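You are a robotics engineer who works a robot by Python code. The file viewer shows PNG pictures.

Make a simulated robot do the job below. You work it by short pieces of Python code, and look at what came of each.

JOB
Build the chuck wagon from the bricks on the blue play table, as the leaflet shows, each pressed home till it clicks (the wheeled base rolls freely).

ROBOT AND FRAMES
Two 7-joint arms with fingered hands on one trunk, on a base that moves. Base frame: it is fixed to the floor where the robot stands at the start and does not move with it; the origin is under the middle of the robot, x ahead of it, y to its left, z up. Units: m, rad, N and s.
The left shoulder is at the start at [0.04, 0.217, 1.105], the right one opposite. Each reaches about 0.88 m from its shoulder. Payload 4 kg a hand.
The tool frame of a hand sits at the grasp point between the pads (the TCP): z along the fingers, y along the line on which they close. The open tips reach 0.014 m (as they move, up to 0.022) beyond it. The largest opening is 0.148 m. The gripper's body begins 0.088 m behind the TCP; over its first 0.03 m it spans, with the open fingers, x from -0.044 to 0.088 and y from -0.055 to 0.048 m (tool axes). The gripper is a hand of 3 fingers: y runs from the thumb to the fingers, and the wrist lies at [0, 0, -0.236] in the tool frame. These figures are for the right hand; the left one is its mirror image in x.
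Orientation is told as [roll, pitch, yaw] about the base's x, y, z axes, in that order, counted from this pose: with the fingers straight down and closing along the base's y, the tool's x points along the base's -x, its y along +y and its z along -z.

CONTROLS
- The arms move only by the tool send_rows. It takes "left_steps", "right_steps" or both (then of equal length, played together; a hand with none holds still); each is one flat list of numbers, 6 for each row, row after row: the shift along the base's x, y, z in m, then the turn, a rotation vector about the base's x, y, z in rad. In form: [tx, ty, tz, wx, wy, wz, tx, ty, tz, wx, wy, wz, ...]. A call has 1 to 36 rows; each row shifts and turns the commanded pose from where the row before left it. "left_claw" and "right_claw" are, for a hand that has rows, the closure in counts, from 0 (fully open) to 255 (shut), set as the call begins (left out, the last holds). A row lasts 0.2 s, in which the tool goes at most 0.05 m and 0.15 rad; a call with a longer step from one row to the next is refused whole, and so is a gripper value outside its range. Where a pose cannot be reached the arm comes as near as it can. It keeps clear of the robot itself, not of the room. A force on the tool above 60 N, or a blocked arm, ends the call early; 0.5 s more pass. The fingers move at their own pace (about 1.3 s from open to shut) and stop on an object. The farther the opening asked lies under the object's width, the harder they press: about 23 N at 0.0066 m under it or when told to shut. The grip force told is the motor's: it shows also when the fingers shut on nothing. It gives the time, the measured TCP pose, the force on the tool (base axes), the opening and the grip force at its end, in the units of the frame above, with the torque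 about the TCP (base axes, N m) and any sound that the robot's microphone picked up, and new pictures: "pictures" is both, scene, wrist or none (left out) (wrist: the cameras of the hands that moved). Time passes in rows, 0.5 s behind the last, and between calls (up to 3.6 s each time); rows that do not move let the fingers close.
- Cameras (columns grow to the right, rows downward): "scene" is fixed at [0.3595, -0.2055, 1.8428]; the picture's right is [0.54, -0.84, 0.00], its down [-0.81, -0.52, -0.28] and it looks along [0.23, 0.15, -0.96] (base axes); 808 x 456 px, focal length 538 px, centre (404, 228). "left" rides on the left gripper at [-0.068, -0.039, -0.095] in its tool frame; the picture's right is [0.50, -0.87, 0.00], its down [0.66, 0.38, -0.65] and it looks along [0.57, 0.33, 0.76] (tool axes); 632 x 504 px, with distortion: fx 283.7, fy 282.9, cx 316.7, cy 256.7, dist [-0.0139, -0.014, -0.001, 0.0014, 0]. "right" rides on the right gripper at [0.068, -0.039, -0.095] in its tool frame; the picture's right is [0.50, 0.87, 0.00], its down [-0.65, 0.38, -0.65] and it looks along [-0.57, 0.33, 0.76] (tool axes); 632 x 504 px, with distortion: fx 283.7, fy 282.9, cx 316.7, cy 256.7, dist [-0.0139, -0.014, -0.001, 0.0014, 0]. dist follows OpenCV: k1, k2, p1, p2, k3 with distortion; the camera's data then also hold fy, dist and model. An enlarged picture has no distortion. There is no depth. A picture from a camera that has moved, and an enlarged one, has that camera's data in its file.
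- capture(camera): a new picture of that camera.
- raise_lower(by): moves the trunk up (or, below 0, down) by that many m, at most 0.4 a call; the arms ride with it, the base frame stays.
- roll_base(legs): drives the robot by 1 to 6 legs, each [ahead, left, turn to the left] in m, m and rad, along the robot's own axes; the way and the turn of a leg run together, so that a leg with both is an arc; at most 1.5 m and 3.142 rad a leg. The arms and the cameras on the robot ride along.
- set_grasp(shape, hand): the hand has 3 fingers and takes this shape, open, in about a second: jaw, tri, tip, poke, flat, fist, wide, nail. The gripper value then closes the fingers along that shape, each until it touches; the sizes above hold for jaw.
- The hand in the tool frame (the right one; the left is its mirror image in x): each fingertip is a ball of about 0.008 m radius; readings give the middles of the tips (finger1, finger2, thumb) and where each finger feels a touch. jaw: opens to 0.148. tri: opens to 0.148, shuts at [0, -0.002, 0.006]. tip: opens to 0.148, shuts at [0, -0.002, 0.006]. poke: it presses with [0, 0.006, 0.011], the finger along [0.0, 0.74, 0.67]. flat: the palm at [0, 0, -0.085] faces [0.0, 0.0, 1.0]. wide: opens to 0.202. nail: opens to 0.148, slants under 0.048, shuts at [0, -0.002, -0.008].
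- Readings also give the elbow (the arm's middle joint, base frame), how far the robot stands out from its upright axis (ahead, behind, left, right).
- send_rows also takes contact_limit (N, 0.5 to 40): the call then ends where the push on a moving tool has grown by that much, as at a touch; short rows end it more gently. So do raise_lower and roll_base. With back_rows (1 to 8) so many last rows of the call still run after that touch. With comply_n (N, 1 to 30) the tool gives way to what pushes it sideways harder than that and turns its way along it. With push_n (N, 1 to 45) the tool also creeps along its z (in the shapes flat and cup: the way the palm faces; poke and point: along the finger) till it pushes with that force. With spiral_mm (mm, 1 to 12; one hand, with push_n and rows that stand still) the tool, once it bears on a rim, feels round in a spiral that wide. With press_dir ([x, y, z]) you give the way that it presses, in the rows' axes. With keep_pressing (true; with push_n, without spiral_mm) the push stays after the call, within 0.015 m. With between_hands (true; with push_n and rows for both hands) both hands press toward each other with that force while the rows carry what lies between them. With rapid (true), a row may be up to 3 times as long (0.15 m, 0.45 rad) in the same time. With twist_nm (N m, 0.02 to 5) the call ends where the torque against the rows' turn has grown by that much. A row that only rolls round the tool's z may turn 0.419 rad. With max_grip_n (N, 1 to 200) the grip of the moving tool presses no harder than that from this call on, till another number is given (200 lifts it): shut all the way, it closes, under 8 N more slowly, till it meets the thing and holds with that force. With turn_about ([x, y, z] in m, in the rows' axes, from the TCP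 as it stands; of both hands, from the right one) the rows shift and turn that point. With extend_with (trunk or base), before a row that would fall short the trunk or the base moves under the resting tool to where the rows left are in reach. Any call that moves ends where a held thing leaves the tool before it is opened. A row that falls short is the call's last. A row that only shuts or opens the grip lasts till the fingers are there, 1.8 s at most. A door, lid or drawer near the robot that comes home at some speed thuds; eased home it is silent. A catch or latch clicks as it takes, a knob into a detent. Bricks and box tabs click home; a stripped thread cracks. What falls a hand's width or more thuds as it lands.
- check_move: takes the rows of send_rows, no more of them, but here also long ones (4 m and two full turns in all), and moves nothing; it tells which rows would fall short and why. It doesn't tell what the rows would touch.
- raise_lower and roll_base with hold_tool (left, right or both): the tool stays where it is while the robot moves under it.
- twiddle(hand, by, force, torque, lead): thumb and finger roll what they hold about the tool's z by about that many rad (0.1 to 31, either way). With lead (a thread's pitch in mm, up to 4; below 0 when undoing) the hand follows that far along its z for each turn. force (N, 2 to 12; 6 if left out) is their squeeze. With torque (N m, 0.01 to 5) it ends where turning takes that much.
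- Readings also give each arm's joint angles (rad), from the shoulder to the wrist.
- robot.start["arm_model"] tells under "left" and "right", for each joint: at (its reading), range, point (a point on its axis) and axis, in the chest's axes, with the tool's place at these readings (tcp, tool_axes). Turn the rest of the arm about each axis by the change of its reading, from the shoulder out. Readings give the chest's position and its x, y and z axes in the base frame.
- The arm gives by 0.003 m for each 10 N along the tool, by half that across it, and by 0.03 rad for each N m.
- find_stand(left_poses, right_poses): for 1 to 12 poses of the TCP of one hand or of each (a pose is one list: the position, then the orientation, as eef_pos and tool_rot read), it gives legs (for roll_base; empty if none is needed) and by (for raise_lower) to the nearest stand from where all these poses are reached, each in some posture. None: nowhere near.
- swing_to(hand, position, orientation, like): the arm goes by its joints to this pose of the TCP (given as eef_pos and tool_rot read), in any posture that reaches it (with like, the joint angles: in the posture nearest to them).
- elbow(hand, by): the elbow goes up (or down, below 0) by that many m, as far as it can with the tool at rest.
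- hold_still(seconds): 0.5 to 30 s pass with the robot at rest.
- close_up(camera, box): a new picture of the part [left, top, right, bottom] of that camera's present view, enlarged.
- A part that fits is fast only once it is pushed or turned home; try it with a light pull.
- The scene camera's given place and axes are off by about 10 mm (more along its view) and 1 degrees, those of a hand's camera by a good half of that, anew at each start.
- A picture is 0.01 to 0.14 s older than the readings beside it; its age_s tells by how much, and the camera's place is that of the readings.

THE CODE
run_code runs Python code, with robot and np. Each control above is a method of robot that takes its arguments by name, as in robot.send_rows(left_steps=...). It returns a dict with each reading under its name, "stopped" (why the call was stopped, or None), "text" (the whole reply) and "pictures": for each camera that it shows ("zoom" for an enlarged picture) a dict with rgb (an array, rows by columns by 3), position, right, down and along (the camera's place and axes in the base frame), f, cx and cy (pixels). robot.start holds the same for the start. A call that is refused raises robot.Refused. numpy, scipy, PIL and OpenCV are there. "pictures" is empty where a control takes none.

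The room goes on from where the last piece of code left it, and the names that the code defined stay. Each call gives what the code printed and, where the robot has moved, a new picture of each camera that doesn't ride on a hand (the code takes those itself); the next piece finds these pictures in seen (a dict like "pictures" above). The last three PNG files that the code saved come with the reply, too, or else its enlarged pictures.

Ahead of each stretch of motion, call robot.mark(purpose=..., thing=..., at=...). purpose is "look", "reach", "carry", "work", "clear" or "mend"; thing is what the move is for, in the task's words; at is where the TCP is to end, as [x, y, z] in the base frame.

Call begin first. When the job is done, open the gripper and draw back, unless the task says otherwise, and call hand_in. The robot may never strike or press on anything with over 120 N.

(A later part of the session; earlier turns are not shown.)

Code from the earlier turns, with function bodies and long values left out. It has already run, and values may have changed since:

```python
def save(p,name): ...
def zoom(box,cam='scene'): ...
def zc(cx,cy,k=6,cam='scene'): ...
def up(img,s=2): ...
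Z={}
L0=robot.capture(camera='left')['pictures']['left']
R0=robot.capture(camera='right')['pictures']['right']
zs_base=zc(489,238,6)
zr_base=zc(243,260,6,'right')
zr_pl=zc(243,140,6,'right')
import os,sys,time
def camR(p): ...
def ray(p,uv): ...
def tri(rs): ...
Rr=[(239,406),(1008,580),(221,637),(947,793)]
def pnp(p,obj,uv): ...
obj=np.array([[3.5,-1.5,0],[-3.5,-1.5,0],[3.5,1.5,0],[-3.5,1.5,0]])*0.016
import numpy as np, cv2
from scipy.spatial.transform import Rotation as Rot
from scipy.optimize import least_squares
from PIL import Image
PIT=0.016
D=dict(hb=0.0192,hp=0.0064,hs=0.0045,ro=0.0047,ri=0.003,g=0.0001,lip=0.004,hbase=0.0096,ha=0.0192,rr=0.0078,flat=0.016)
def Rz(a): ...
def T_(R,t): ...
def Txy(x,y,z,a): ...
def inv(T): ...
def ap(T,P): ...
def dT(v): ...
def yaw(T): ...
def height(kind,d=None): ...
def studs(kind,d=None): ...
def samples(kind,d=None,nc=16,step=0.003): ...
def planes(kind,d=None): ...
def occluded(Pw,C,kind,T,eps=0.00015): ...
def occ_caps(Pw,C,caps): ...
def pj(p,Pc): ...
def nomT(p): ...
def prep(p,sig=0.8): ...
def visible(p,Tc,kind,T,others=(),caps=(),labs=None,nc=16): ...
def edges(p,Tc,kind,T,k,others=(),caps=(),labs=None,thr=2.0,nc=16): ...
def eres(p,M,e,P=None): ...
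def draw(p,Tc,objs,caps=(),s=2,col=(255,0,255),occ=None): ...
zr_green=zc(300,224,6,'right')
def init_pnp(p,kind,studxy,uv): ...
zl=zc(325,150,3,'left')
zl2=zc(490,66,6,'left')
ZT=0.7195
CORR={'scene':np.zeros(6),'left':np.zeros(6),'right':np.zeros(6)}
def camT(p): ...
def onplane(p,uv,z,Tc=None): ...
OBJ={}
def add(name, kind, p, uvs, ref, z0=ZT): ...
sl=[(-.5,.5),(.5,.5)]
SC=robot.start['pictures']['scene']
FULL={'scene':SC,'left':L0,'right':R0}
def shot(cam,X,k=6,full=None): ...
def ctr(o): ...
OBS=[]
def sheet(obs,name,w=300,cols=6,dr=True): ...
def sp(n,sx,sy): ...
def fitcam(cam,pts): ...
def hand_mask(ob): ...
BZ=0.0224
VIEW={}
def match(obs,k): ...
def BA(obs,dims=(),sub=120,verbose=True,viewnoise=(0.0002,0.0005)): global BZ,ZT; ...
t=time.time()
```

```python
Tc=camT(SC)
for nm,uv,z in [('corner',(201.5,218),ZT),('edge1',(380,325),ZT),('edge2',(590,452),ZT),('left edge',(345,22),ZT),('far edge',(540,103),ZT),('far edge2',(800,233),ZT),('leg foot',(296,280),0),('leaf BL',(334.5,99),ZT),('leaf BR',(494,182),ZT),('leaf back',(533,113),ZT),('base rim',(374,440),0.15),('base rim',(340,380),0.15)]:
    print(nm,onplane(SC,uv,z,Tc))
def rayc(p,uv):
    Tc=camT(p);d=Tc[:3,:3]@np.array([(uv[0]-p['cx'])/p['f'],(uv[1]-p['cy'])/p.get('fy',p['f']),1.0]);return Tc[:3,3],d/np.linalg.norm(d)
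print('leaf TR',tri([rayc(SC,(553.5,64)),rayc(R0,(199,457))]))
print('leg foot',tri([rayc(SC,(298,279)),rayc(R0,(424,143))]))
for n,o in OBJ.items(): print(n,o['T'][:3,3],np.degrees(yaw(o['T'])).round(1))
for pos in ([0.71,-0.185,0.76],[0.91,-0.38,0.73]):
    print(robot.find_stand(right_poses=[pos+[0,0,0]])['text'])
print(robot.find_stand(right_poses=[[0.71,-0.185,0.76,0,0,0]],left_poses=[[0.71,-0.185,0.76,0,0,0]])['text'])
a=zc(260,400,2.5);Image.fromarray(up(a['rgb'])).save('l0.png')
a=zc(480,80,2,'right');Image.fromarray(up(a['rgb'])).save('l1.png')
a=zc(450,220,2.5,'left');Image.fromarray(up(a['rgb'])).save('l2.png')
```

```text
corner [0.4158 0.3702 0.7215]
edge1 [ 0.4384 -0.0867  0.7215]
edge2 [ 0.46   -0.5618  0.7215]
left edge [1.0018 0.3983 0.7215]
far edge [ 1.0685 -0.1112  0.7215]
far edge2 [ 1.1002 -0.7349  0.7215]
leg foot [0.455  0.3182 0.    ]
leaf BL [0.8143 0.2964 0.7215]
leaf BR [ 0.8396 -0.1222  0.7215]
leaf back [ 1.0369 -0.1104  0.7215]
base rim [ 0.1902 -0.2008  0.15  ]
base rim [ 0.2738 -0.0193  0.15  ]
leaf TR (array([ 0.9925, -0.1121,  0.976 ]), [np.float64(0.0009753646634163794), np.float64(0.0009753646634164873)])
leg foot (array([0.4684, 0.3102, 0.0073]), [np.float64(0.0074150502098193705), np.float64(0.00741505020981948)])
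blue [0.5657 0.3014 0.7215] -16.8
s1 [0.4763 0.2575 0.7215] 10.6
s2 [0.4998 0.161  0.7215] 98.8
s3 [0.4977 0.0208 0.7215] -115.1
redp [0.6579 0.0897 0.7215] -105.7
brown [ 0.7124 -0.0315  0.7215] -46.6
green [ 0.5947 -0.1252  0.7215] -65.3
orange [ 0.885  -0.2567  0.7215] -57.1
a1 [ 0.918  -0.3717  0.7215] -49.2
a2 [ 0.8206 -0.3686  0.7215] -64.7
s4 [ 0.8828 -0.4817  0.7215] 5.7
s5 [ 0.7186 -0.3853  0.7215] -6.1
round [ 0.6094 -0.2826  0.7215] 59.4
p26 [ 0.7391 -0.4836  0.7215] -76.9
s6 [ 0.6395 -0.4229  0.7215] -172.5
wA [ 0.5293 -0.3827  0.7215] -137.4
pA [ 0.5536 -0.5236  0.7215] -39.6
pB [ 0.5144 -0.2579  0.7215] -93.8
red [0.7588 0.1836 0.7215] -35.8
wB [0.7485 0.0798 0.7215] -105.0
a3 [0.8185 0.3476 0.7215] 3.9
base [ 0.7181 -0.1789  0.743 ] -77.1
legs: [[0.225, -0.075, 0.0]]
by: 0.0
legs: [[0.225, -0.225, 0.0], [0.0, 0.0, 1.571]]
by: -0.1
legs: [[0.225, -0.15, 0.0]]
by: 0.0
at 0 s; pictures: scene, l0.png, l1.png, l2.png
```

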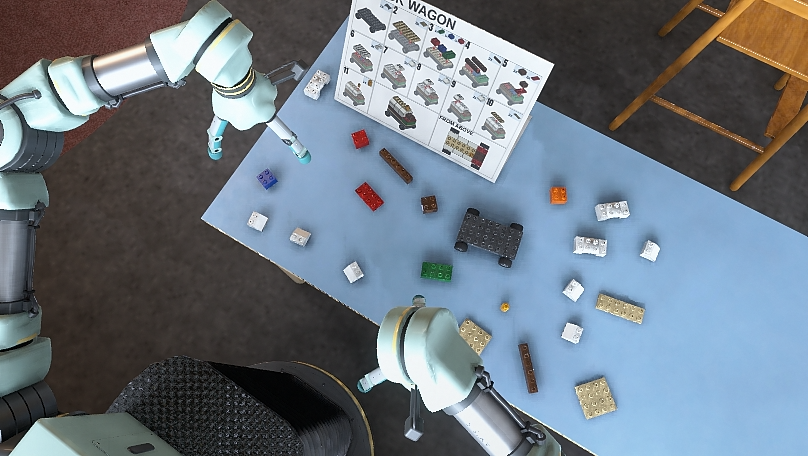

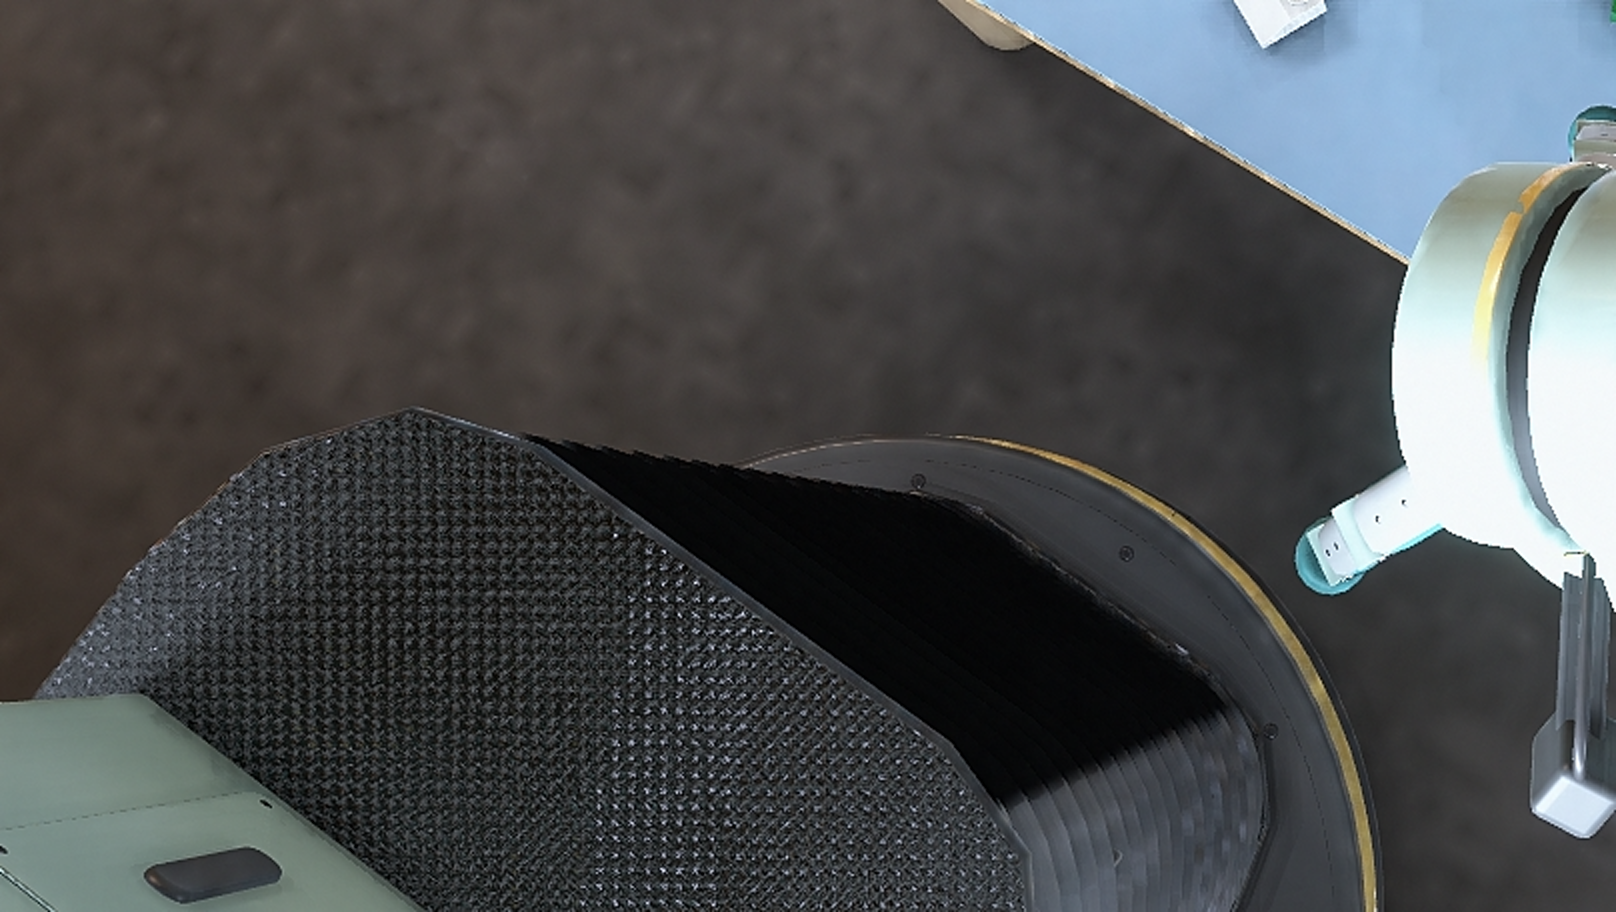

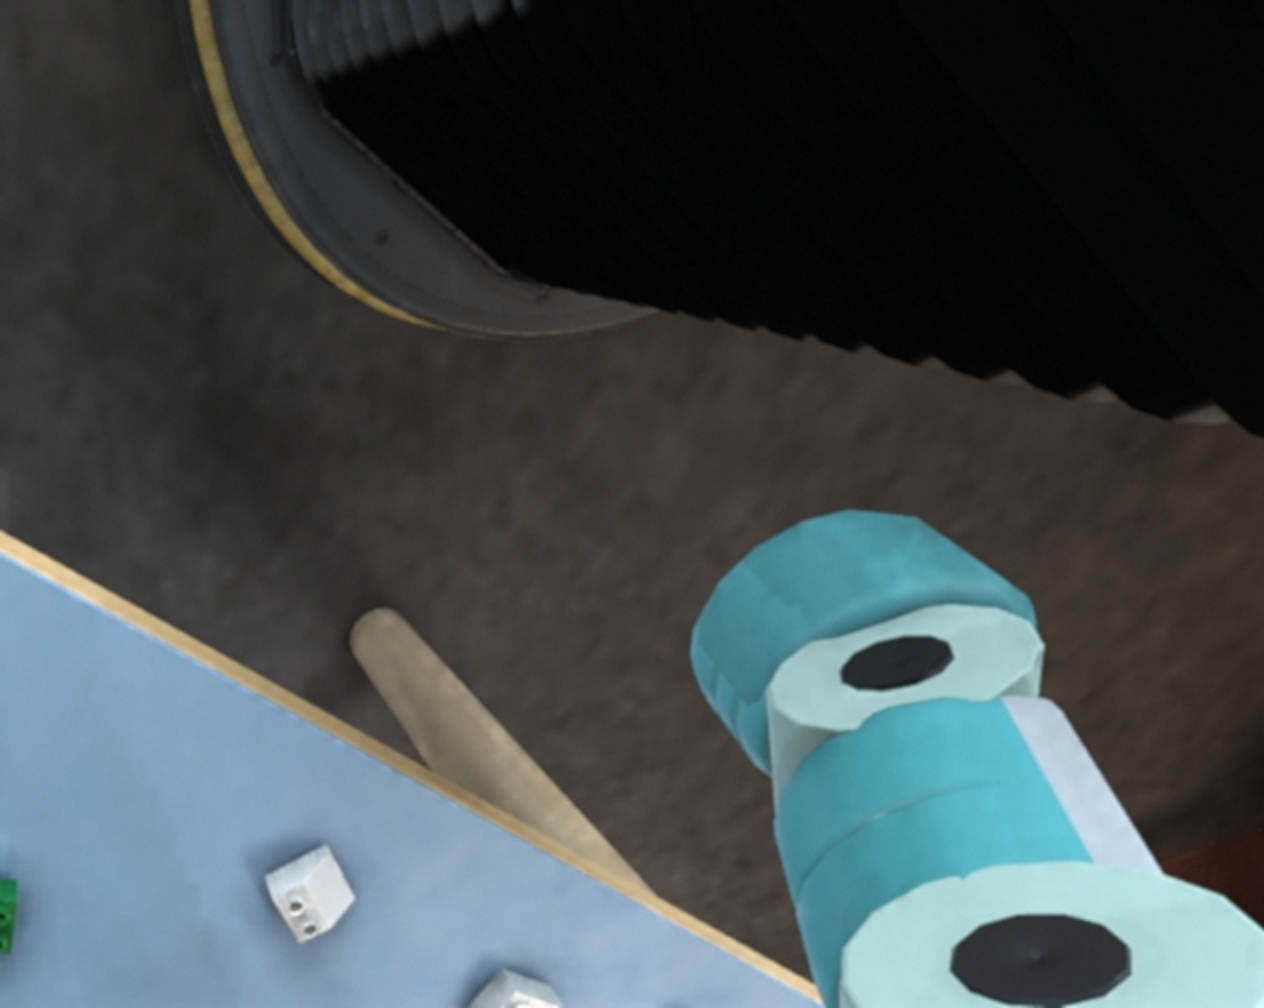

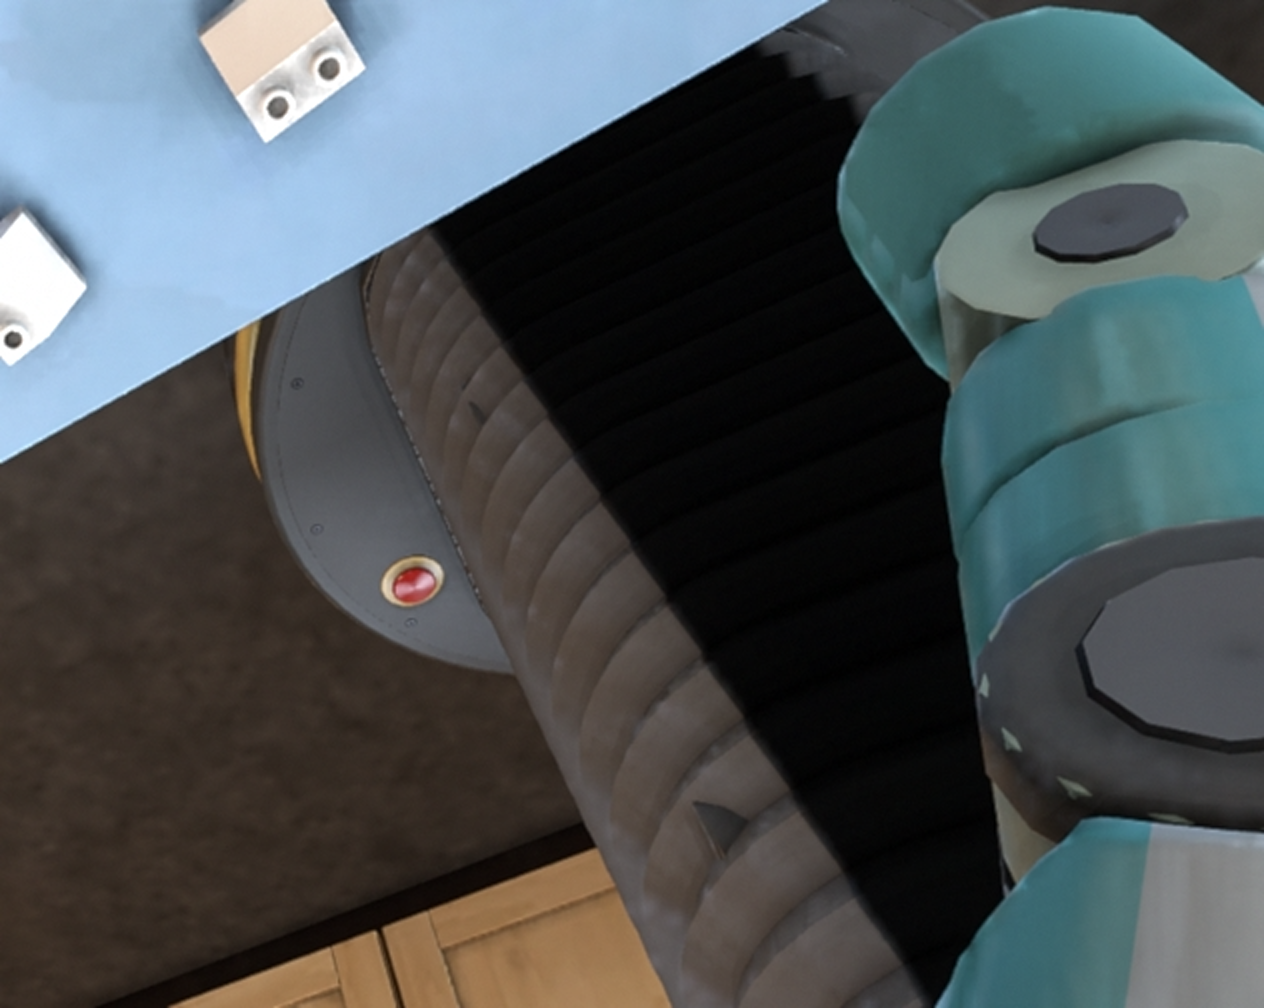

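```python
a=zc(260,400,2.5);a['cam']='scene'
for z in (0.2,0.25,0.3,0.85,0.9,0.95,1.0):
    pts=[(540,445),(950,745),(415,408),(1025,855),(265,455)] if z>0.5 else [(975,505),(1220,690),(1262,745)]
    print(z,[onplane(a,np.array(u)/2,z,camT(a))[:2] for u in pts])
AM=robot.start['arm_model']
R0T=np.diag([-1.,1,-1])
def toolT(pos,rpy): return T_(Rot.from_euler('xyz',rpy).as_matrix()@R0T,pos)
def rpy_of(T): return Rot.from_matrix(T[:3,:3]@R0T).as_euler('xyz')
def chestT(r): return T_(np.array(r['chest axes']).T,r['chest position'])
def fk(h,q):
    m=AM[h];T=np.eye(4);pts=[]
    for i in range(7):
        ax=np.array(m['axis'][i]);ax=ax/np.linalg.norm(ax);p=np.array(m['point'][i])
        pts.append(ap(T,p))
        R=Rot.from_rotvec(ax*(q[i]-m['at'][i])).as_matrix();T=T@T_(R,p-R@p)
    return T@T_(np.array(m['tool_axes']).T,m['tcp']),np.array(pts)
for h in('left','right'):
    T,pts=fk(h,robot.start[h+'_joint angles']);print(chestT(robot.start)@T,ap(chestT(robot.start),pts))
def ik(h,T,C,q0):
    lo,hi=np.array(AM[h]['range']).T;Tl=inv(C)@T
    def f(q):
        F=fk(h,q)[0]
        return np.r_[F[:3,3]-Tl[:3,3],0.2*Rot.from_matrix(F[:3,:3]@Tl[:3,:3].T).as_rotvec(),0.0005*(q-q0)]
    s=least_squares(f,np.clip(q0,lo+0.06,hi-0.06),bounds=(lo+0.05,hi-0.05),max_nfev=40)
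    return s.x,np.linalg.norm(s.fun[:6])
for h in('left','right'):
    C=Txy(0.21,-0.15,1.105,0.047)
    for yw in np.arange(-180,181,45):
        q,e=ik(h,toolT([0.718,-0.179,0.78],[0,0,np.radians(yw)]),C,np.array(robot.start[h+'_joint angles']))
        print(h,yw,q.round(2),round(e,4))
```

```text
0.2 [array([0.2135, 0.099 ]), array([ 0.2085, -0.0813]), array([ 0.1973, -0.1188])]
0.25 [array([0.218 , 0.0899]), array([ 0.2132, -0.085 ]), array([ 0.2023, -0.1213])]
0.3 [array([0.2225, 0.0807]), array([ 0.2179, -0.0886]), array([ 0.2074, -0.1238])]
0.85 [array([0.2032, 0.123 ]), array([ 0.203, -0.061]), array([0.1885, 0.1689]), array([ 0.1886, -0.104 ]), array([0.1463, 0.2033])]
0.9 [array([0.2113, 0.1066]), array([ 0.211 , -0.0681]), array([0.1973, 0.1502]), array([ 0.1974, -0.1089]), array([0.1571, 0.1829])]
0.95 [array([0.2193, 0.0903]), array([ 0.219 , -0.0751]), array([0.206 , 0.1316]), array([ 0.2061, -0.1138]), array([0.168 , 0.1625])]
1.0 [array([0.2273, 0.0739]), array([ 0.2271, -0.0822]), array([0.2148, 0.1129]), array([ 0.2149, -0.1187]), array([0.1789, 0.1421])]
[[-1.     -0.003   0.0044  0.5694]
 [-0.003   1.      0.0009  0.2156]
 [-0.0044  0.0009 -1.      1.0471]
 [ 0.      0.      0.      1.    ]] [[0.0385 0.1465 1.1055]
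 [0.0385 0.2167 1.1055]
 [0.1243 0.2709 1.1467]
 [0.3407 0.3722 1.2425]
 [0.4252 0.337  1.2628]
 [0.5684 0.2154 1.2828]
 [0.5687 0.2154 1.2278]]
[[-1.     -0.0009  0.0031  0.4029]
 [-0.0009  1.      0.0012 -0.1919]
 [-0.0031  0.0012 -1.      1.0353]
 [ 0.      0.      0.      1.    ]] [[ 0.0385 -0.1463  1.1054]
 [ 0.0385 -0.2165  1.1054]
 [ 0.1168 -0.2907  1.1244]
 [ 0.317  -0.4425  1.1808]
 [ 0.3625 -0.3685  1.2164]
 [ 0.4021 -0.1922  1.271 ]
 [ 0.4023 -0.1921  1.216 ]]
left -180 [ 1.25  0.03 -1.35  1.3  -2.63  2.07  2.05] 0.0
left -135 [ 1.76 -0.06 -2.21  1.39 -1.57  1.14 -2.95] 0.0118
left -90 [ 1.55  0.02 -1.85  1.3  -1.97  1.54 -2.36] 0.0
left -45 [ 1.53  0.02 -1.83  1.3  -1.99  1.56 -1.58] 0.0
left 0 [ 1.47  0.04 -1.73  1.3  -2.12  1.67 -0.84] 0.0
left 45 [ 1.42  0.04 -1.65  1.3  -2.22  1.75 -0.1 ] 0.0
left 90 [ 1.39  0.04 -1.58  1.3  -2.31  1.82  0.65] 0.0
left 135 [ 1.33  0.04 -1.5   1.3  -2.42  1.91  1.38] 0.0
left 180 [ 1.25  0.03 -1.35  1.3  -2.63  2.07  2.05] 0.0
right -180 [ 1.52  0.31 -1.8   1.54 -2.07  1.58 -0.75] 0.0
right -135 [ 1.4  -0.21 -1.29  0.08 -2.81  2.55  2.95] 0.1288
right -90 [ 1.18  0.17 -1.09  1.13 -2.81  2.41  2.95] 0.0659
right -45 [ 1.22  0.3  -1.33  1.54 -2.62  2.09  2.87] 0.0
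right 0 [ 1.31  0.32 -1.46  1.54 -2.45  1.94  2.2 ] 0.0
right 45 [ 1.38  0.32 -1.57  1.54 -2.32  1.82  1.49] 0.0
right 90 [ 1.44  0.32 -1.67  1.54 -2.22  1.72  0.76] 0.0
right 135 [ 1.48  0.31 -1.74  1.54 -2.14  1.64  0.01] 0.0
right 180 [ 1.52  0.31 -1.8   1.54 -2.07  1.58 -0.75] 0.0
at 0 s; pictures: 069_zoom.png
```

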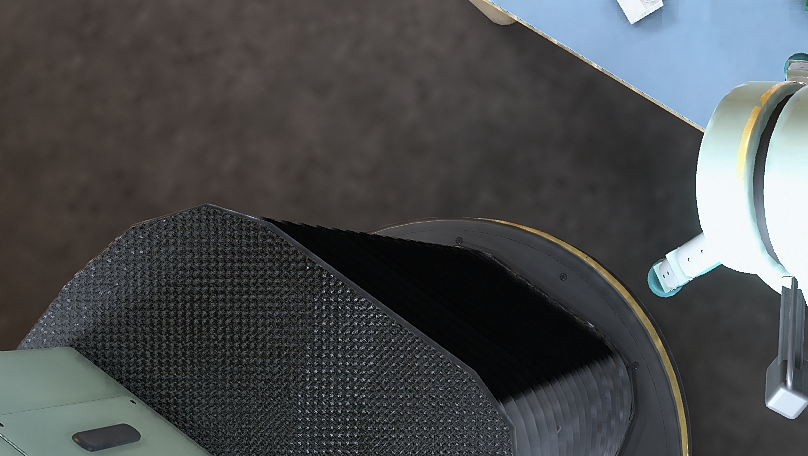

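```python
ST=robot.start
def upd(r,show=True,keys=None):
    global ST
    ST=r
    if show: print(r['text'])
    return r
robot.mark(purpose='reach',thing='first tan 4x4 plate',at=[0.554,-0.524,0.74])
r=upd(robot.roll_base(legs=[[0.193,-0.17,0.047]]))
```

```text
t: 2.6
left_eef_pos: [0.7605, 0.0788, 1.0433]
left_tool_rot: [-0.001, 0.001, 0.051]
left_wrist_force: [0.1, 0.1, 0.1]
left_ft_torque: [-0.02, 0.0, -0.01]
left_opening: 0.1479
left_gripper_force: 0.0
left_shape: jaw
left_fingertips: [[-0.071, 0.0411, 0.0065], [0.0715, 0.0409, 0.0058], [-0.0002, -0.0819, 0.0064]]
left_joint angles: [2.019, 0.518, -1.819, 1.251, -1.895, 2.061, -1.56]
left_elbow: [0.5171, 0.2233, 1.2402]
right_eef_pos: [0.6156, -0.3358, 1.0318]
right_tool_rot: [0.0, 0.001, 0.05]
right_wrist_force: [-1.3, -0.6, 0.6]
right_ft_torque: [0.01, -0.01, 0.05]
right_opening: 0.1479
right_gripper_force: 0.1
right_shape: jaw
right_fingertips: [[0.0708, 0.0418, 0.0059], [-0.0712, 0.041, 0.0067], [-0.0002, -0.0828, 0.0063]]
right_joint angles: [1.808, 0.744, -1.311, 2.018, -2.11, 2.372, 2.032]
right_elbow: [0.5391, -0.5875, 1.1824]
trunk travel left (down, up): [-0.275, 0.231]
robot x, y, heading: [0.1966, -0.1635, 0.049]
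stands out: [0.67, 0.276, 0.448, 0.513]
chest position: [0.2026, -0.1627, 1.1046]
chest axes: [[0.9987, 0.0501, -0.0043], [-0.0501, 0.9987, -0.0001], [0.0043, 0.0004, 1.0]]
at 3 s; pictures: scene
```

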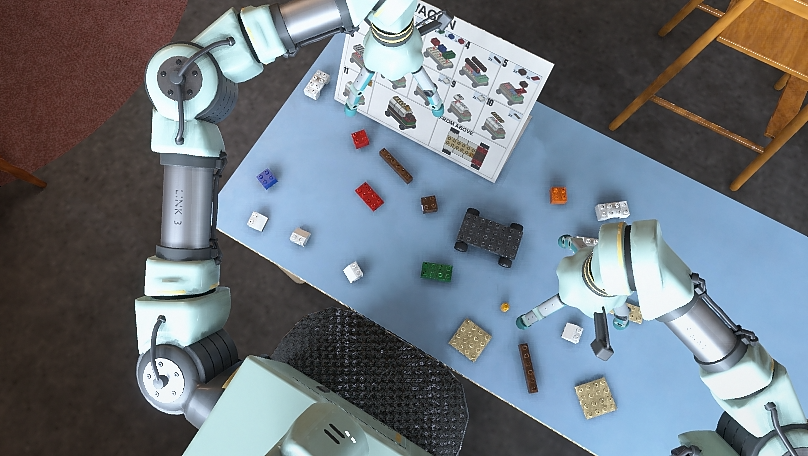

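```python
def TT(h,r=None):
    r=r or ST;return toolT(r[h+'_eef_pos'],r[h+'_tool_rot'])
def cap(cam):
    p=robot.capture(camera=cam)['pictures'][cam];p['cam']=cam;FULL[cam]=p;return p
def fcaps(h,r=None,rad=0.0115):
    r=r or ST;T=TT(h,r);out=[]
    for tip in np.array(r[h+'_fingertips']):
        u=np.r_[tip[:2]/np.linalg.norm(tip[:2]),0];b=u*0.036+[0,0,-0.088]
        for t in np.linspace(0,1,14):
            bul=u*0.0*np.sin(np.pi*t)
            out.append((ap(T,tip+(b-tip)*t+bul),rad+0.006*t))
    return out
MOUNT={h:inv(TT(h,robot.start))@nomT(p) for h,p in(('left',L0),('right',R0))}
print(MOUNT)
ONTABLE=set(OBJ)
def survey(h,view,names=None,maxd=0.6,minvis=0.6,extra=()):
    f=cap(h);Tc=camT(f);caps=fcaps(h)+list(extra);out=[]
    for n in (names or sorted(ONTABLE)):
        o=OBJ[n];Pc=ap(inv(Tc),ctr(o))
        if Pc[2]<0.03 or np.linalg.norm(Pc)>maxd or np.abs(Pc[:2]/Pc[2]).max()>1.1: continue
        a=visible(f,Tc,o['kind'],o['T'],caps=caps)[0];b=len(samples(o['kind'])[0])
        if len(a)<minvis*0.75*b: continue
        uv=pj(f,ap(inv(Tc)@o['T'],samples(o['kind'])[0][a]));sz=(uv.max(0)-uv.min(0))*1.25+6;c=(uv.max(0)+uv.min(0))/2
        k=float(np.clip(min(632/sz[0],504/sz[1]),1.2,6))
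        z=zc(c[0],c[1],k,h);z['cam']=h
        out.append(dict(p=z,n=n,view=view,caps=caps))
    return out
o1=survey('right','R1');o2=survey('left','L1')
print([o['n'] for o in o1+o2])
print(inv(TT('right'))@nomT(FULL['right']))
sheet(o1+o2,'l0.png')
Image.fromarray(up(FULL['right']['rgb'])).save('l1.png')
Image.fromarray(up(FULL['left']['rgb'])).save('l2.png')
```

```text
{'left': array([[ 0.4984,  0.6558,  0.567 , -0.0679],
       [-0.867 ,  0.3773,  0.3256, -0.0368],
       [-0.0004, -0.6538,  0.7566, -0.0927],
       [ 0.    ,  0.    ,  0.    ,  1.    ]]), 'right': array([[ 0.5017, -0.6528, -0.5676,  0.0678],
       [ 0.8651,  0.3785,  0.3293, -0.0395],
       [-0.0001, -0.6562,  0.7546, -0.0927],
       [ 0.    ,  0.    ,  0.    ,  1.    ]])}
['a1', 'a2', 'base', 'brown', 'green', 'orange', 'p26', 'pB', 'round', 's5', 's6', 'base', 'blue', 'brown', 'pB', 'red', 'redp', 's1', 's2', 's3', 'wB']
[[ 0.5022 -0.6546 -0.5651  0.068 ]
 [ 0.8648  0.3793  0.3291 -0.0399]
 [-0.0011 -0.654   0.7565 -0.0944]
 [ 0.      0.      0.      1.    ]]
at 3 s; pictures: l0.png, l1.png, l2.png
```

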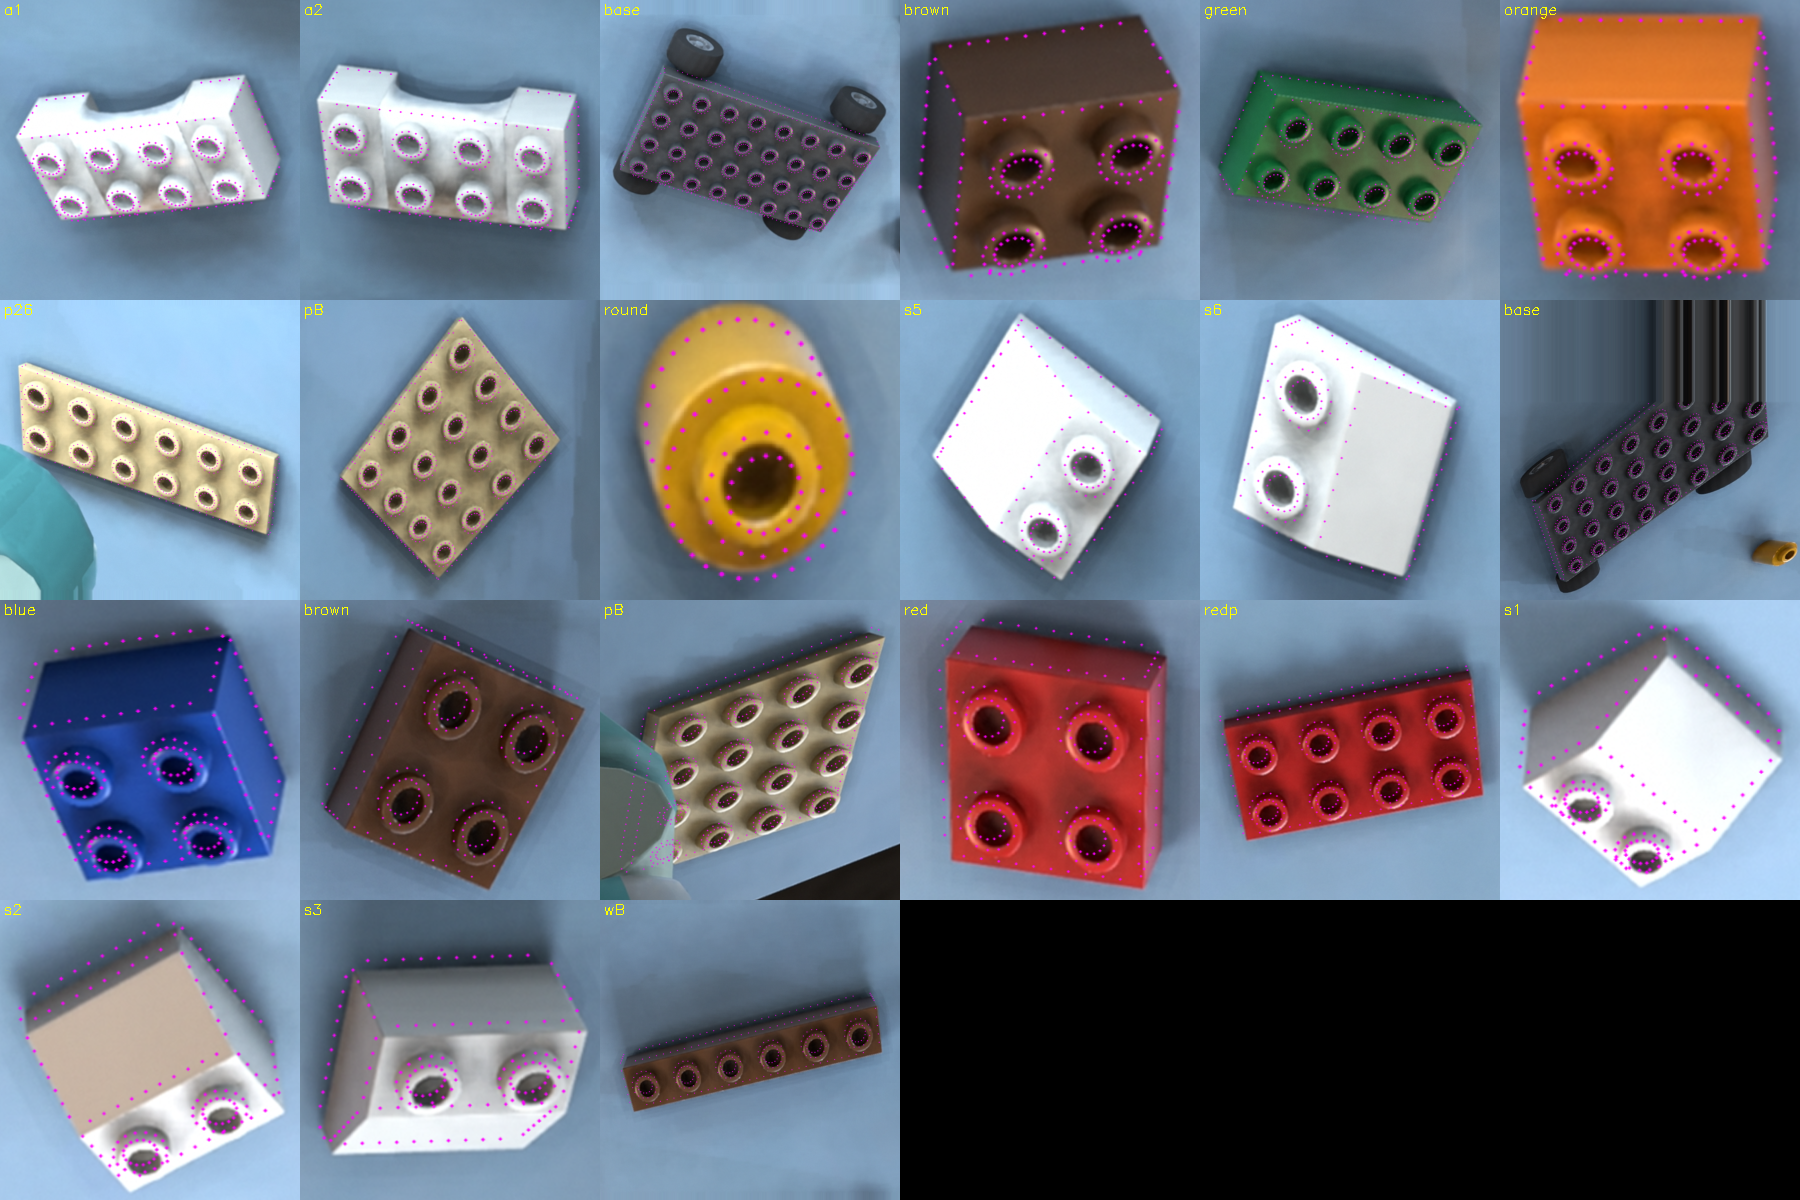

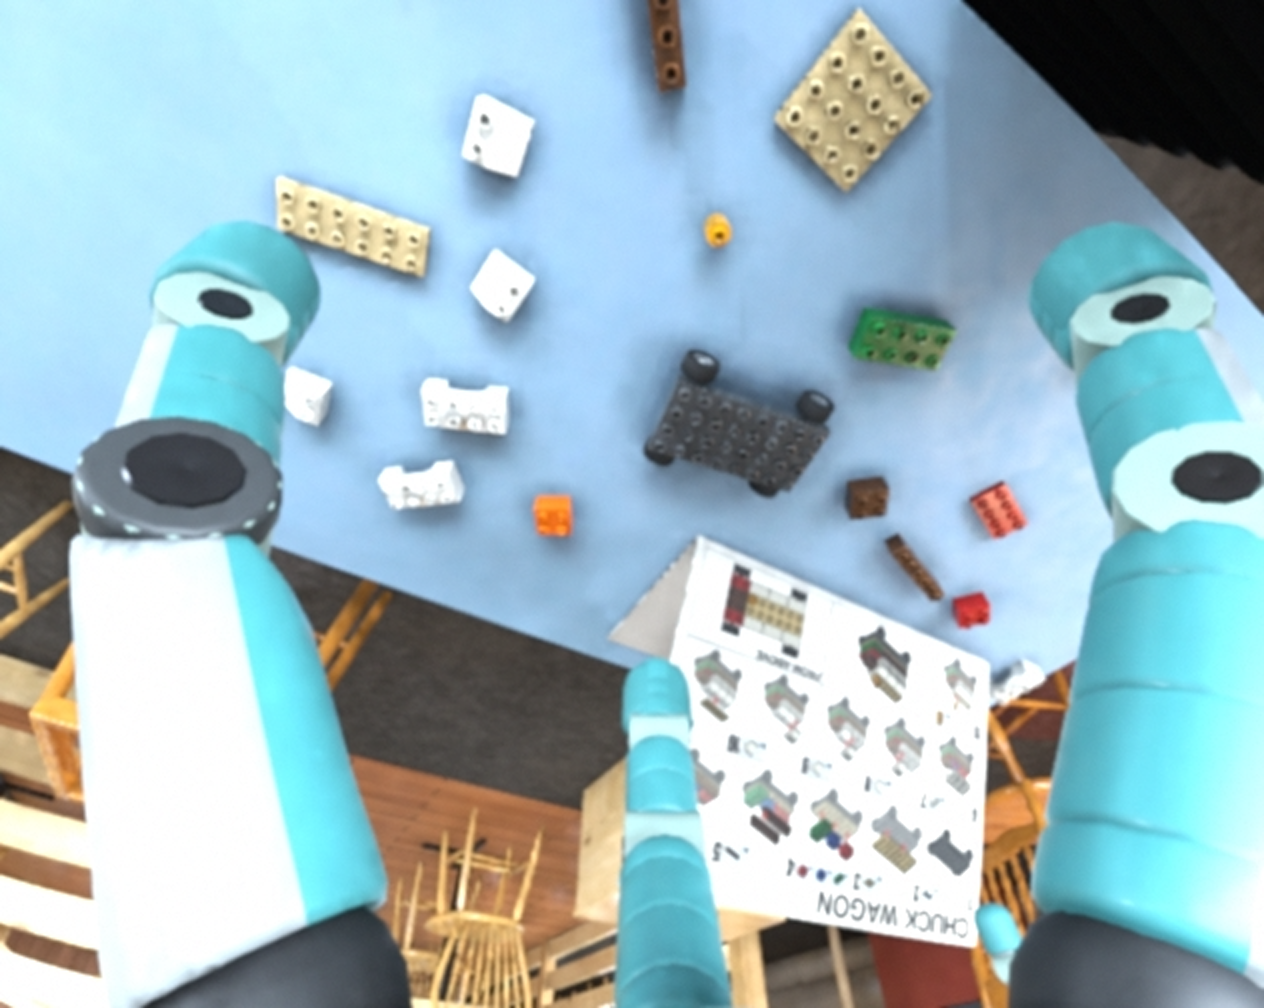

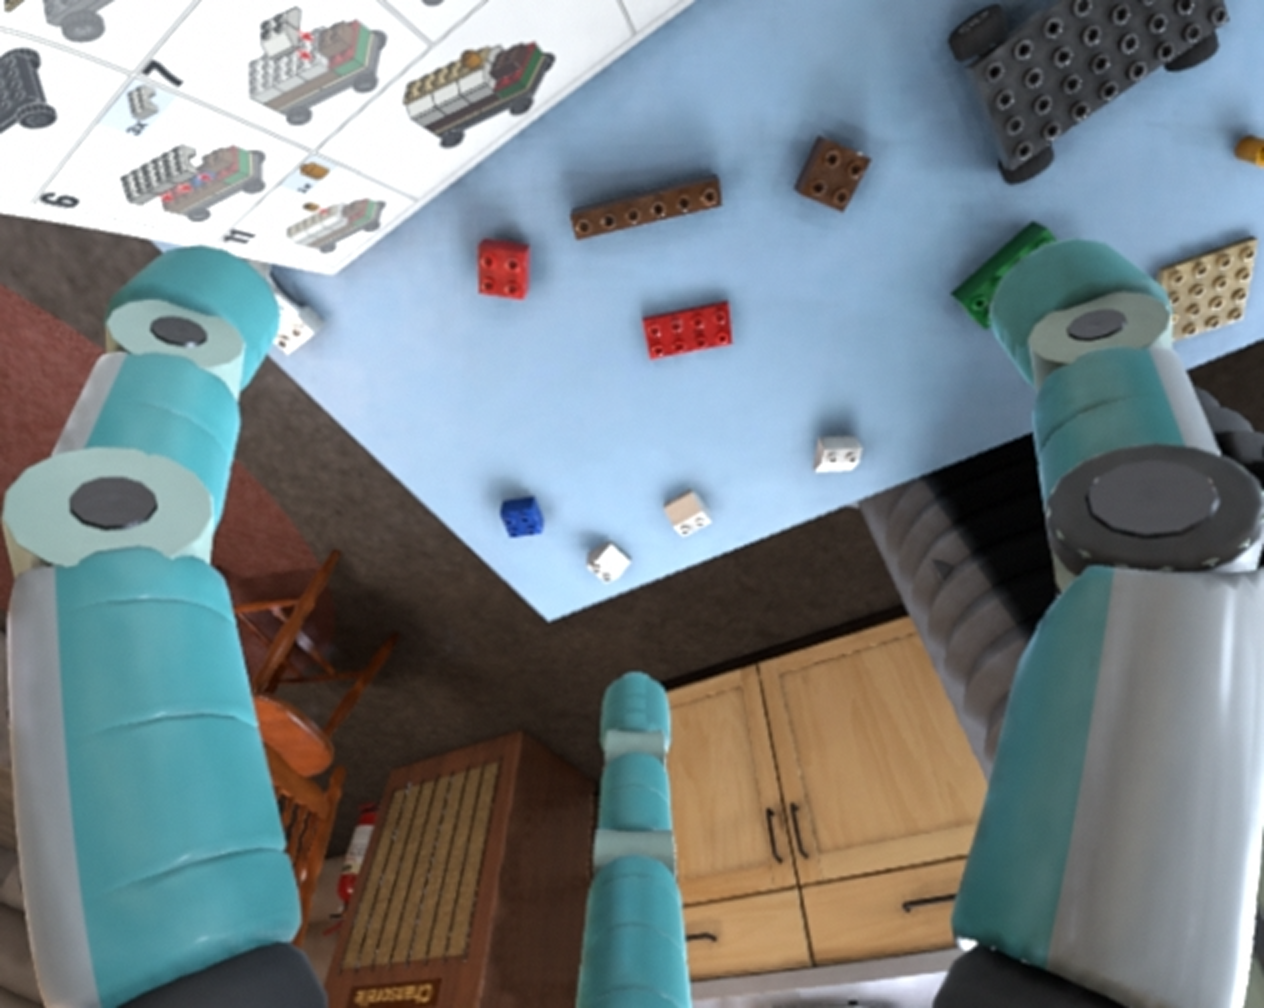

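```python
src2=r'''
def gradim(p,sig):
    key='_gr%.1f'%sig
    if key not in p:
        im=prep(p,sig);gx=cv2.Sobel(im,cv2.CV_32F,1,0)/8;gy=cv2.Sobel(im,cv2.CV_32F,0,1)/8
        p[key]=np.stack([(gx*gx).sum(2),(gx*gy).sum(2),(gy*gy).sum(2)],2)
    return p[key]
def escore(p,uv,n,sig,cap=5.):
    G=gradim(p,sig);H,W=G.shape[:2]
    x=np.clip((uv[...,0]).astype(int),0,W-1);y=np.clip((uv[...,1]).astype(int),0,H-1);g=G[y,x]
    a=np.sqrt(np.maximum(g[...,0]*n[:,0]**2+2*g[...,1]*n[:,0]*n[:,1]+g[...,2]*n[:,1]**2,0))
    b=np.sqrt(np.maximum(g[...,0]*n[:,1]**2-2*g[...,1]*n[:,0]*n[:,1]+g[...,2]*n[:,0]**2,0))
    return (np.tanh(a/cap)-0.7*np.tanh(b/cap)).mean(-1)
def uvn(p,M,P,Tn):
    uv=pj(p,ap(M,P));t=pj(p,ap(M,P+1e-4*Tn))-uv
    t/=np.linalg.norm(t,axis=1)[:,None]+1e-12
    return uv,np.stack([-t[:,1],t[:,0]],1)
def coarse(p,Tc,kind,T,rad=0.004,others=(),caps=()):
    idx,P,Tn,L=visible(p,Tc,kind,T,others,caps)
    if len(idx)<10: return np.zeros(2)
    idx=idx[::max(1,len(idx)//250)]
    M=inv(Tc)@T;uv,n=uvn(p,M,P[idx],Tn[idx]);ppm=p['f']/ap(M,P[idx])[:,2].mean();R=rad*ppm
    st=max(1.,R/14);g=np.arange(-R,R+.01,st);S=np.stack(np.meshgrid(g,g),-1).reshape(-1,2)
    sc=escore(p,uv[None]+S[:,None],n,1.5 if st<2 else 2.5,cap=4.);s=S[sc.argmax()]
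    g=np.arange(-st,st+.01,st/3);S=s+np.stack(np.meshgrid(g,g),-1).reshape(-1,2)
    return S[escore(p,uv[None]+S[:,None],n,1.5,cap=4.).argmax()]
'''
open('vis2.py','w').write(src2); exec(src2)
def match(obs,k,rad=0):
    for ob in obs:
        o=OBJ[ob['n']];p=ob['p'];kw=dict(caps=ob.get('caps',()),others=ob.get('others',()))
        q=p;prep(p)
        if rad:
            s=coarse(p,camT(p),o['kind'],o['T'],rad,**kw);q=dict(p);q['cx']=p['cx']+s[0];q['cy']=p['cy']+s[1]
        ob['e']=edges(q,camT(p),o['kind'],o['T'],k,**kw);hand_mask(ob) if ob.get('first') else None
OBS[17]['first']=True
new=o1+o2
match(new,3,0.004);OBS+=new
BA(OBS,verbose=False,viewnoise=(0.001,0.002))
match(OBS,3);BA(OBS,verbose=False,viewnoise=(0.001,0.002))
match(OBS,2);BA(OBS,dims=('hb','hp','hs','ro','ri','g','lip','ha'),viewnoise=(0.001,0.002))
for v in VIEW: print(v,VIEW[v]*1000)
```

```text
scene [-0.0008 -0.0048  0.0004  0.0064 -0.0066 -0.0046] sd [0.0029 0.0027 0.0028 0.0006 0.001  0.0029]
left [ 0.0018  0.0015  0.0028  0.0087 -0.009   0.0009] sd [0.0027 0.0028 0.0028 0.0015 0.0025 0.0026]
right [-0.0021  0.0019  0.0007  0.0001 -0.0099 -0.0049] sd [0.0028 0.0027 0.0028 0.0014 0.0024 0.0026]
ZT 0.7213601007937132 0.0028189019140417676 BZ 0.021768754196883733 {'hb': np.float64(18.86), 'hp': np.float64(5.99), 'hs': np.float64(4.1), 'ro': np.float64(4.63), 'ri': np.float64(2.86), 'g': np.float64(0.26), 'lip': np.float64(6.67), 'ha': np.float64(18.84)}
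[('sblue', 0.35), ('ss1', 0.17), ('ss2', 0.23), ('ss3', 0.23), ('sredp', 0.17), ('sbrown', 0.23), ('sgreen', 0.25), ('sorange', 0.17), ('sa1', 0.18), ('sa2', 0.21), ('ss4', 0.17), ('ss5', 0.17), ('sround', 0.62), ('sp26', 0.18), ('ss6', 0.18), ('swA', 0.2), ('spA', 0.2), ('spB', 0.22), ('sred', 0.21), ('swB', 0.17), ('sa3', 0.2), ('sbase', 0.2), ('rbase', 0.25), ('rpB', 0.21), ('rgreen', 0.33), ('rpA', 0.25), ('rround', 0.56), ('rorange', 0.33), ('rbrown', 0.39), ('rredp', 0.42), ('rwB', 0.46), ('rred', 0.57), ('rs3', 0.38), ('rs2', 0.3), ('rs1', 0.24), ('rblue', 0.45), ('lblue', 0.25), ('ls1', 0.17), ('ls2', 0.31), ('ls3', 0.25), ('ra1', 0.3), ('ra2', 0.29), ('rbase', 0.35), ('rbrown', 0.45), ('rgreen', 0.44), ('rorange', 0.43), ('rp26', 0.26), ('rpB', 0.22), ('rround', 0.84), ('rs5', 0.42), ('rs6', 0.37), ('lbase', 0.22), ('lblue', 0.29), ('lbrown', 0.32), ('lpB', 0.23), ('lred', 0.22), ('lredp', 0.21), ('ls1', 0.29), ('ls2', 0.2), ('ls3', 0.18), ('lwB', 0.36)]
L0 [ 0.1785  0.4402  0.1946 -0.2942 -0.1279  0.5909]
R0 [-0.2846  0.1499 -0.1174  0.794  -0.0799 -0.5391]
L1 [-0.0649 -0.3434 -0.0225  1.0084 -0.609  -0.5187]
R1 [ 0.151  -0.0291  0.1585 -0.7896 -0.7247  0.1391]
at 3 s; pictures: none, as the robot has not moved
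```

```python
MS={'left':[],'right':[]}
MS['left'].append(MOUNT['left']);MS['right'].append(MOUNT['right'])
def avgT(Ts):
    return T_(Rot.from_matrix([T[:3,:3] for T in Ts]).mean().as_matrix(),np.mean([T[:3,3] for T in Ts],0))
for h,sx in(('left',-1),('right',1)):
    MS[h].append(inv(TT(h))@nomT(FULL[h]))
    MOUNT[h]=avgT(MS[h]);MOUNT[h][:3,3]=[sx*0.068,-0.039,-0.0945]
def tool(h,fresh=True):
    f=cap(h) if fresh else FULL[h]
    return nomT(f)@inv(MOUNT[h])
YAW={'left':0.05,'right':0.05}
def curyaw(h,T):
    y=rpy_of(T)[2];y+=2*np.pi*np.round((YAW[h]-y)/(2*np.pi));YAW[h]=y;return y
def goalT(pos,yw,tilt=None):
    T=toolT(pos,[0,0,yw])
    if tilt is not None: T[:3,:3]=Rot.from_rotvec(tilt).as_matrix()@T[:3,:3]
    return T
def rows_to(h,pos,yw,via=(),tilt=None,vmax=0.04,wmax=0.14,T0=None,turn=(0,1),nmin=1,blend=0.03):
    T0=tool(h) if T0 is None else T0;y0=curyaw(h,T0)
    t0=Rot.from_matrix(T0[:3,:3]@goalT([0,0,0],y0)[:3,:3].T).as_rotvec();t1=np.zeros(3) if tilt is None else np.array(tilt)
    W=[T0[:3,3]]+[np.array(v,float) for v in via]+[np.array(pos,float)]
    pts=[W[0]]
    for i in range(1,len(W)-1):
        a,b,c=W[i-1],W[i],W[i+1];ra=min(blend,0.5*np.linalg.norm(a-b));rc=min(blend,0.5*np.linalg.norm(c-b))
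        p=b+(a-b)/(np.linalg.norm(a-b)+1e-9)*ra;q=b+(c-b)/(np.linalg.norm(c-b)+1e-9)*rc
        pts+=[(1-t)**2*p+2*t*(1-t)*b+t*t*q for t in np.linspace(0,1,9)]
    pts=np.array(pts+[W[-1]]);s=np.r_[0,np.cumsum(np.linalg.norm(np.diff(pts,axis=0),axis=1)+1e-9)]
    for n in range(nmin,37):
        u=np.arange(n+1)/n;u=0.55*u+0.45*(3*u*u-2*u**3)
        P=np.array([np.interp(u*s[-1],s,pts[:,k]) for k in range(3)]).T
        v=np.clip((u-turn[0])/(turn[1]-turn[0]),0,1)
        Rs=[goalT([0,0,0],y0+(yw-y0)*a,t0+(t1-t0)*a)[:3,:3] for a in v]
        rows=np.array([np.r_[P[i+1]-P[i],Rot.from_matrix(Rs[i+1]@Rs[i].T).as_rotvec()] for i in range(n)])
        if np.linalg.norm(rows[:,:3],axis=1).max()<=vmax and np.linalg.norm(rows[:,3:],axis=1).max()<=wmax: return rows
    raise ValueError('too long')
def counts(op): return int(round(np.clip(255*(1-op/0.148),0,255)))
def brief(h,r):
    ex=[l for l in r['text'].split('\n') if not l.startswith(('left_','right_','trunk','robot x','stands','chest','t:')) or (l.startswith(h) and ('touch' in l or 'feel' in l))]
    print(h,'pos',r[h+'_eef_pos'],'rot',r[h+'_tool_rot'],'F',r[h+'_wrist_force'],'M',r[h+'_ft_torque'],'open',r[h+'_opening'],'grip',r[h+'_gripper_force'])
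    print('  tips',np.array(r[h+'_fingertips']).tolist(),'q',r[h+'_joint angles'],'stopped',r['stopped'],ex)
def send(h,rows,claw=None,check=False,**kw):
    rows=np.array(rows,float).reshape(-1,6);a={h+'_steps':[float(x) for x in rows.ravel()]}
    if check:
        c=robot.check_move(**a);print('check:',c['text']);return c
    if claw is not None: a[h+'_claw']=int(claw)
    r=upd(robot.send_rows(**a,**kw),False);YAW[h]+=rows[:,5].sum();brief(h,r)
    f=cap(h);MS[h].append(inv(TT(h))@nomT(f));T=tool(h,False);print('  cam-tool',T[:3,3],rpy_of(T));return r
o=OBJ['pA'];pos=np.r_[o['T'][:2,3],ZT+0.06];yw=yaw(o['T'])+np.pi/2
rows=rows_to('right',pos,yw,via=[pos+[0,0,0.05]],turn=(0,0.85));print(len(rows))
c=send('right',rows,check=True);print(c.keys())
```

```text
10
check: every row is in reach
right fingertips at the last pose, as now bent (base frame): [[0.475, -0.552, 0.777], [0.566, -0.442, 0.777], [0.615, -0.575, 0.777]]
dict_keys(['stopped', 'text', 'every row is in reach', 'right fingertips at the last pose, as now bent (base frame)', 'pictures'])
at 3 s; pictures: scene
```

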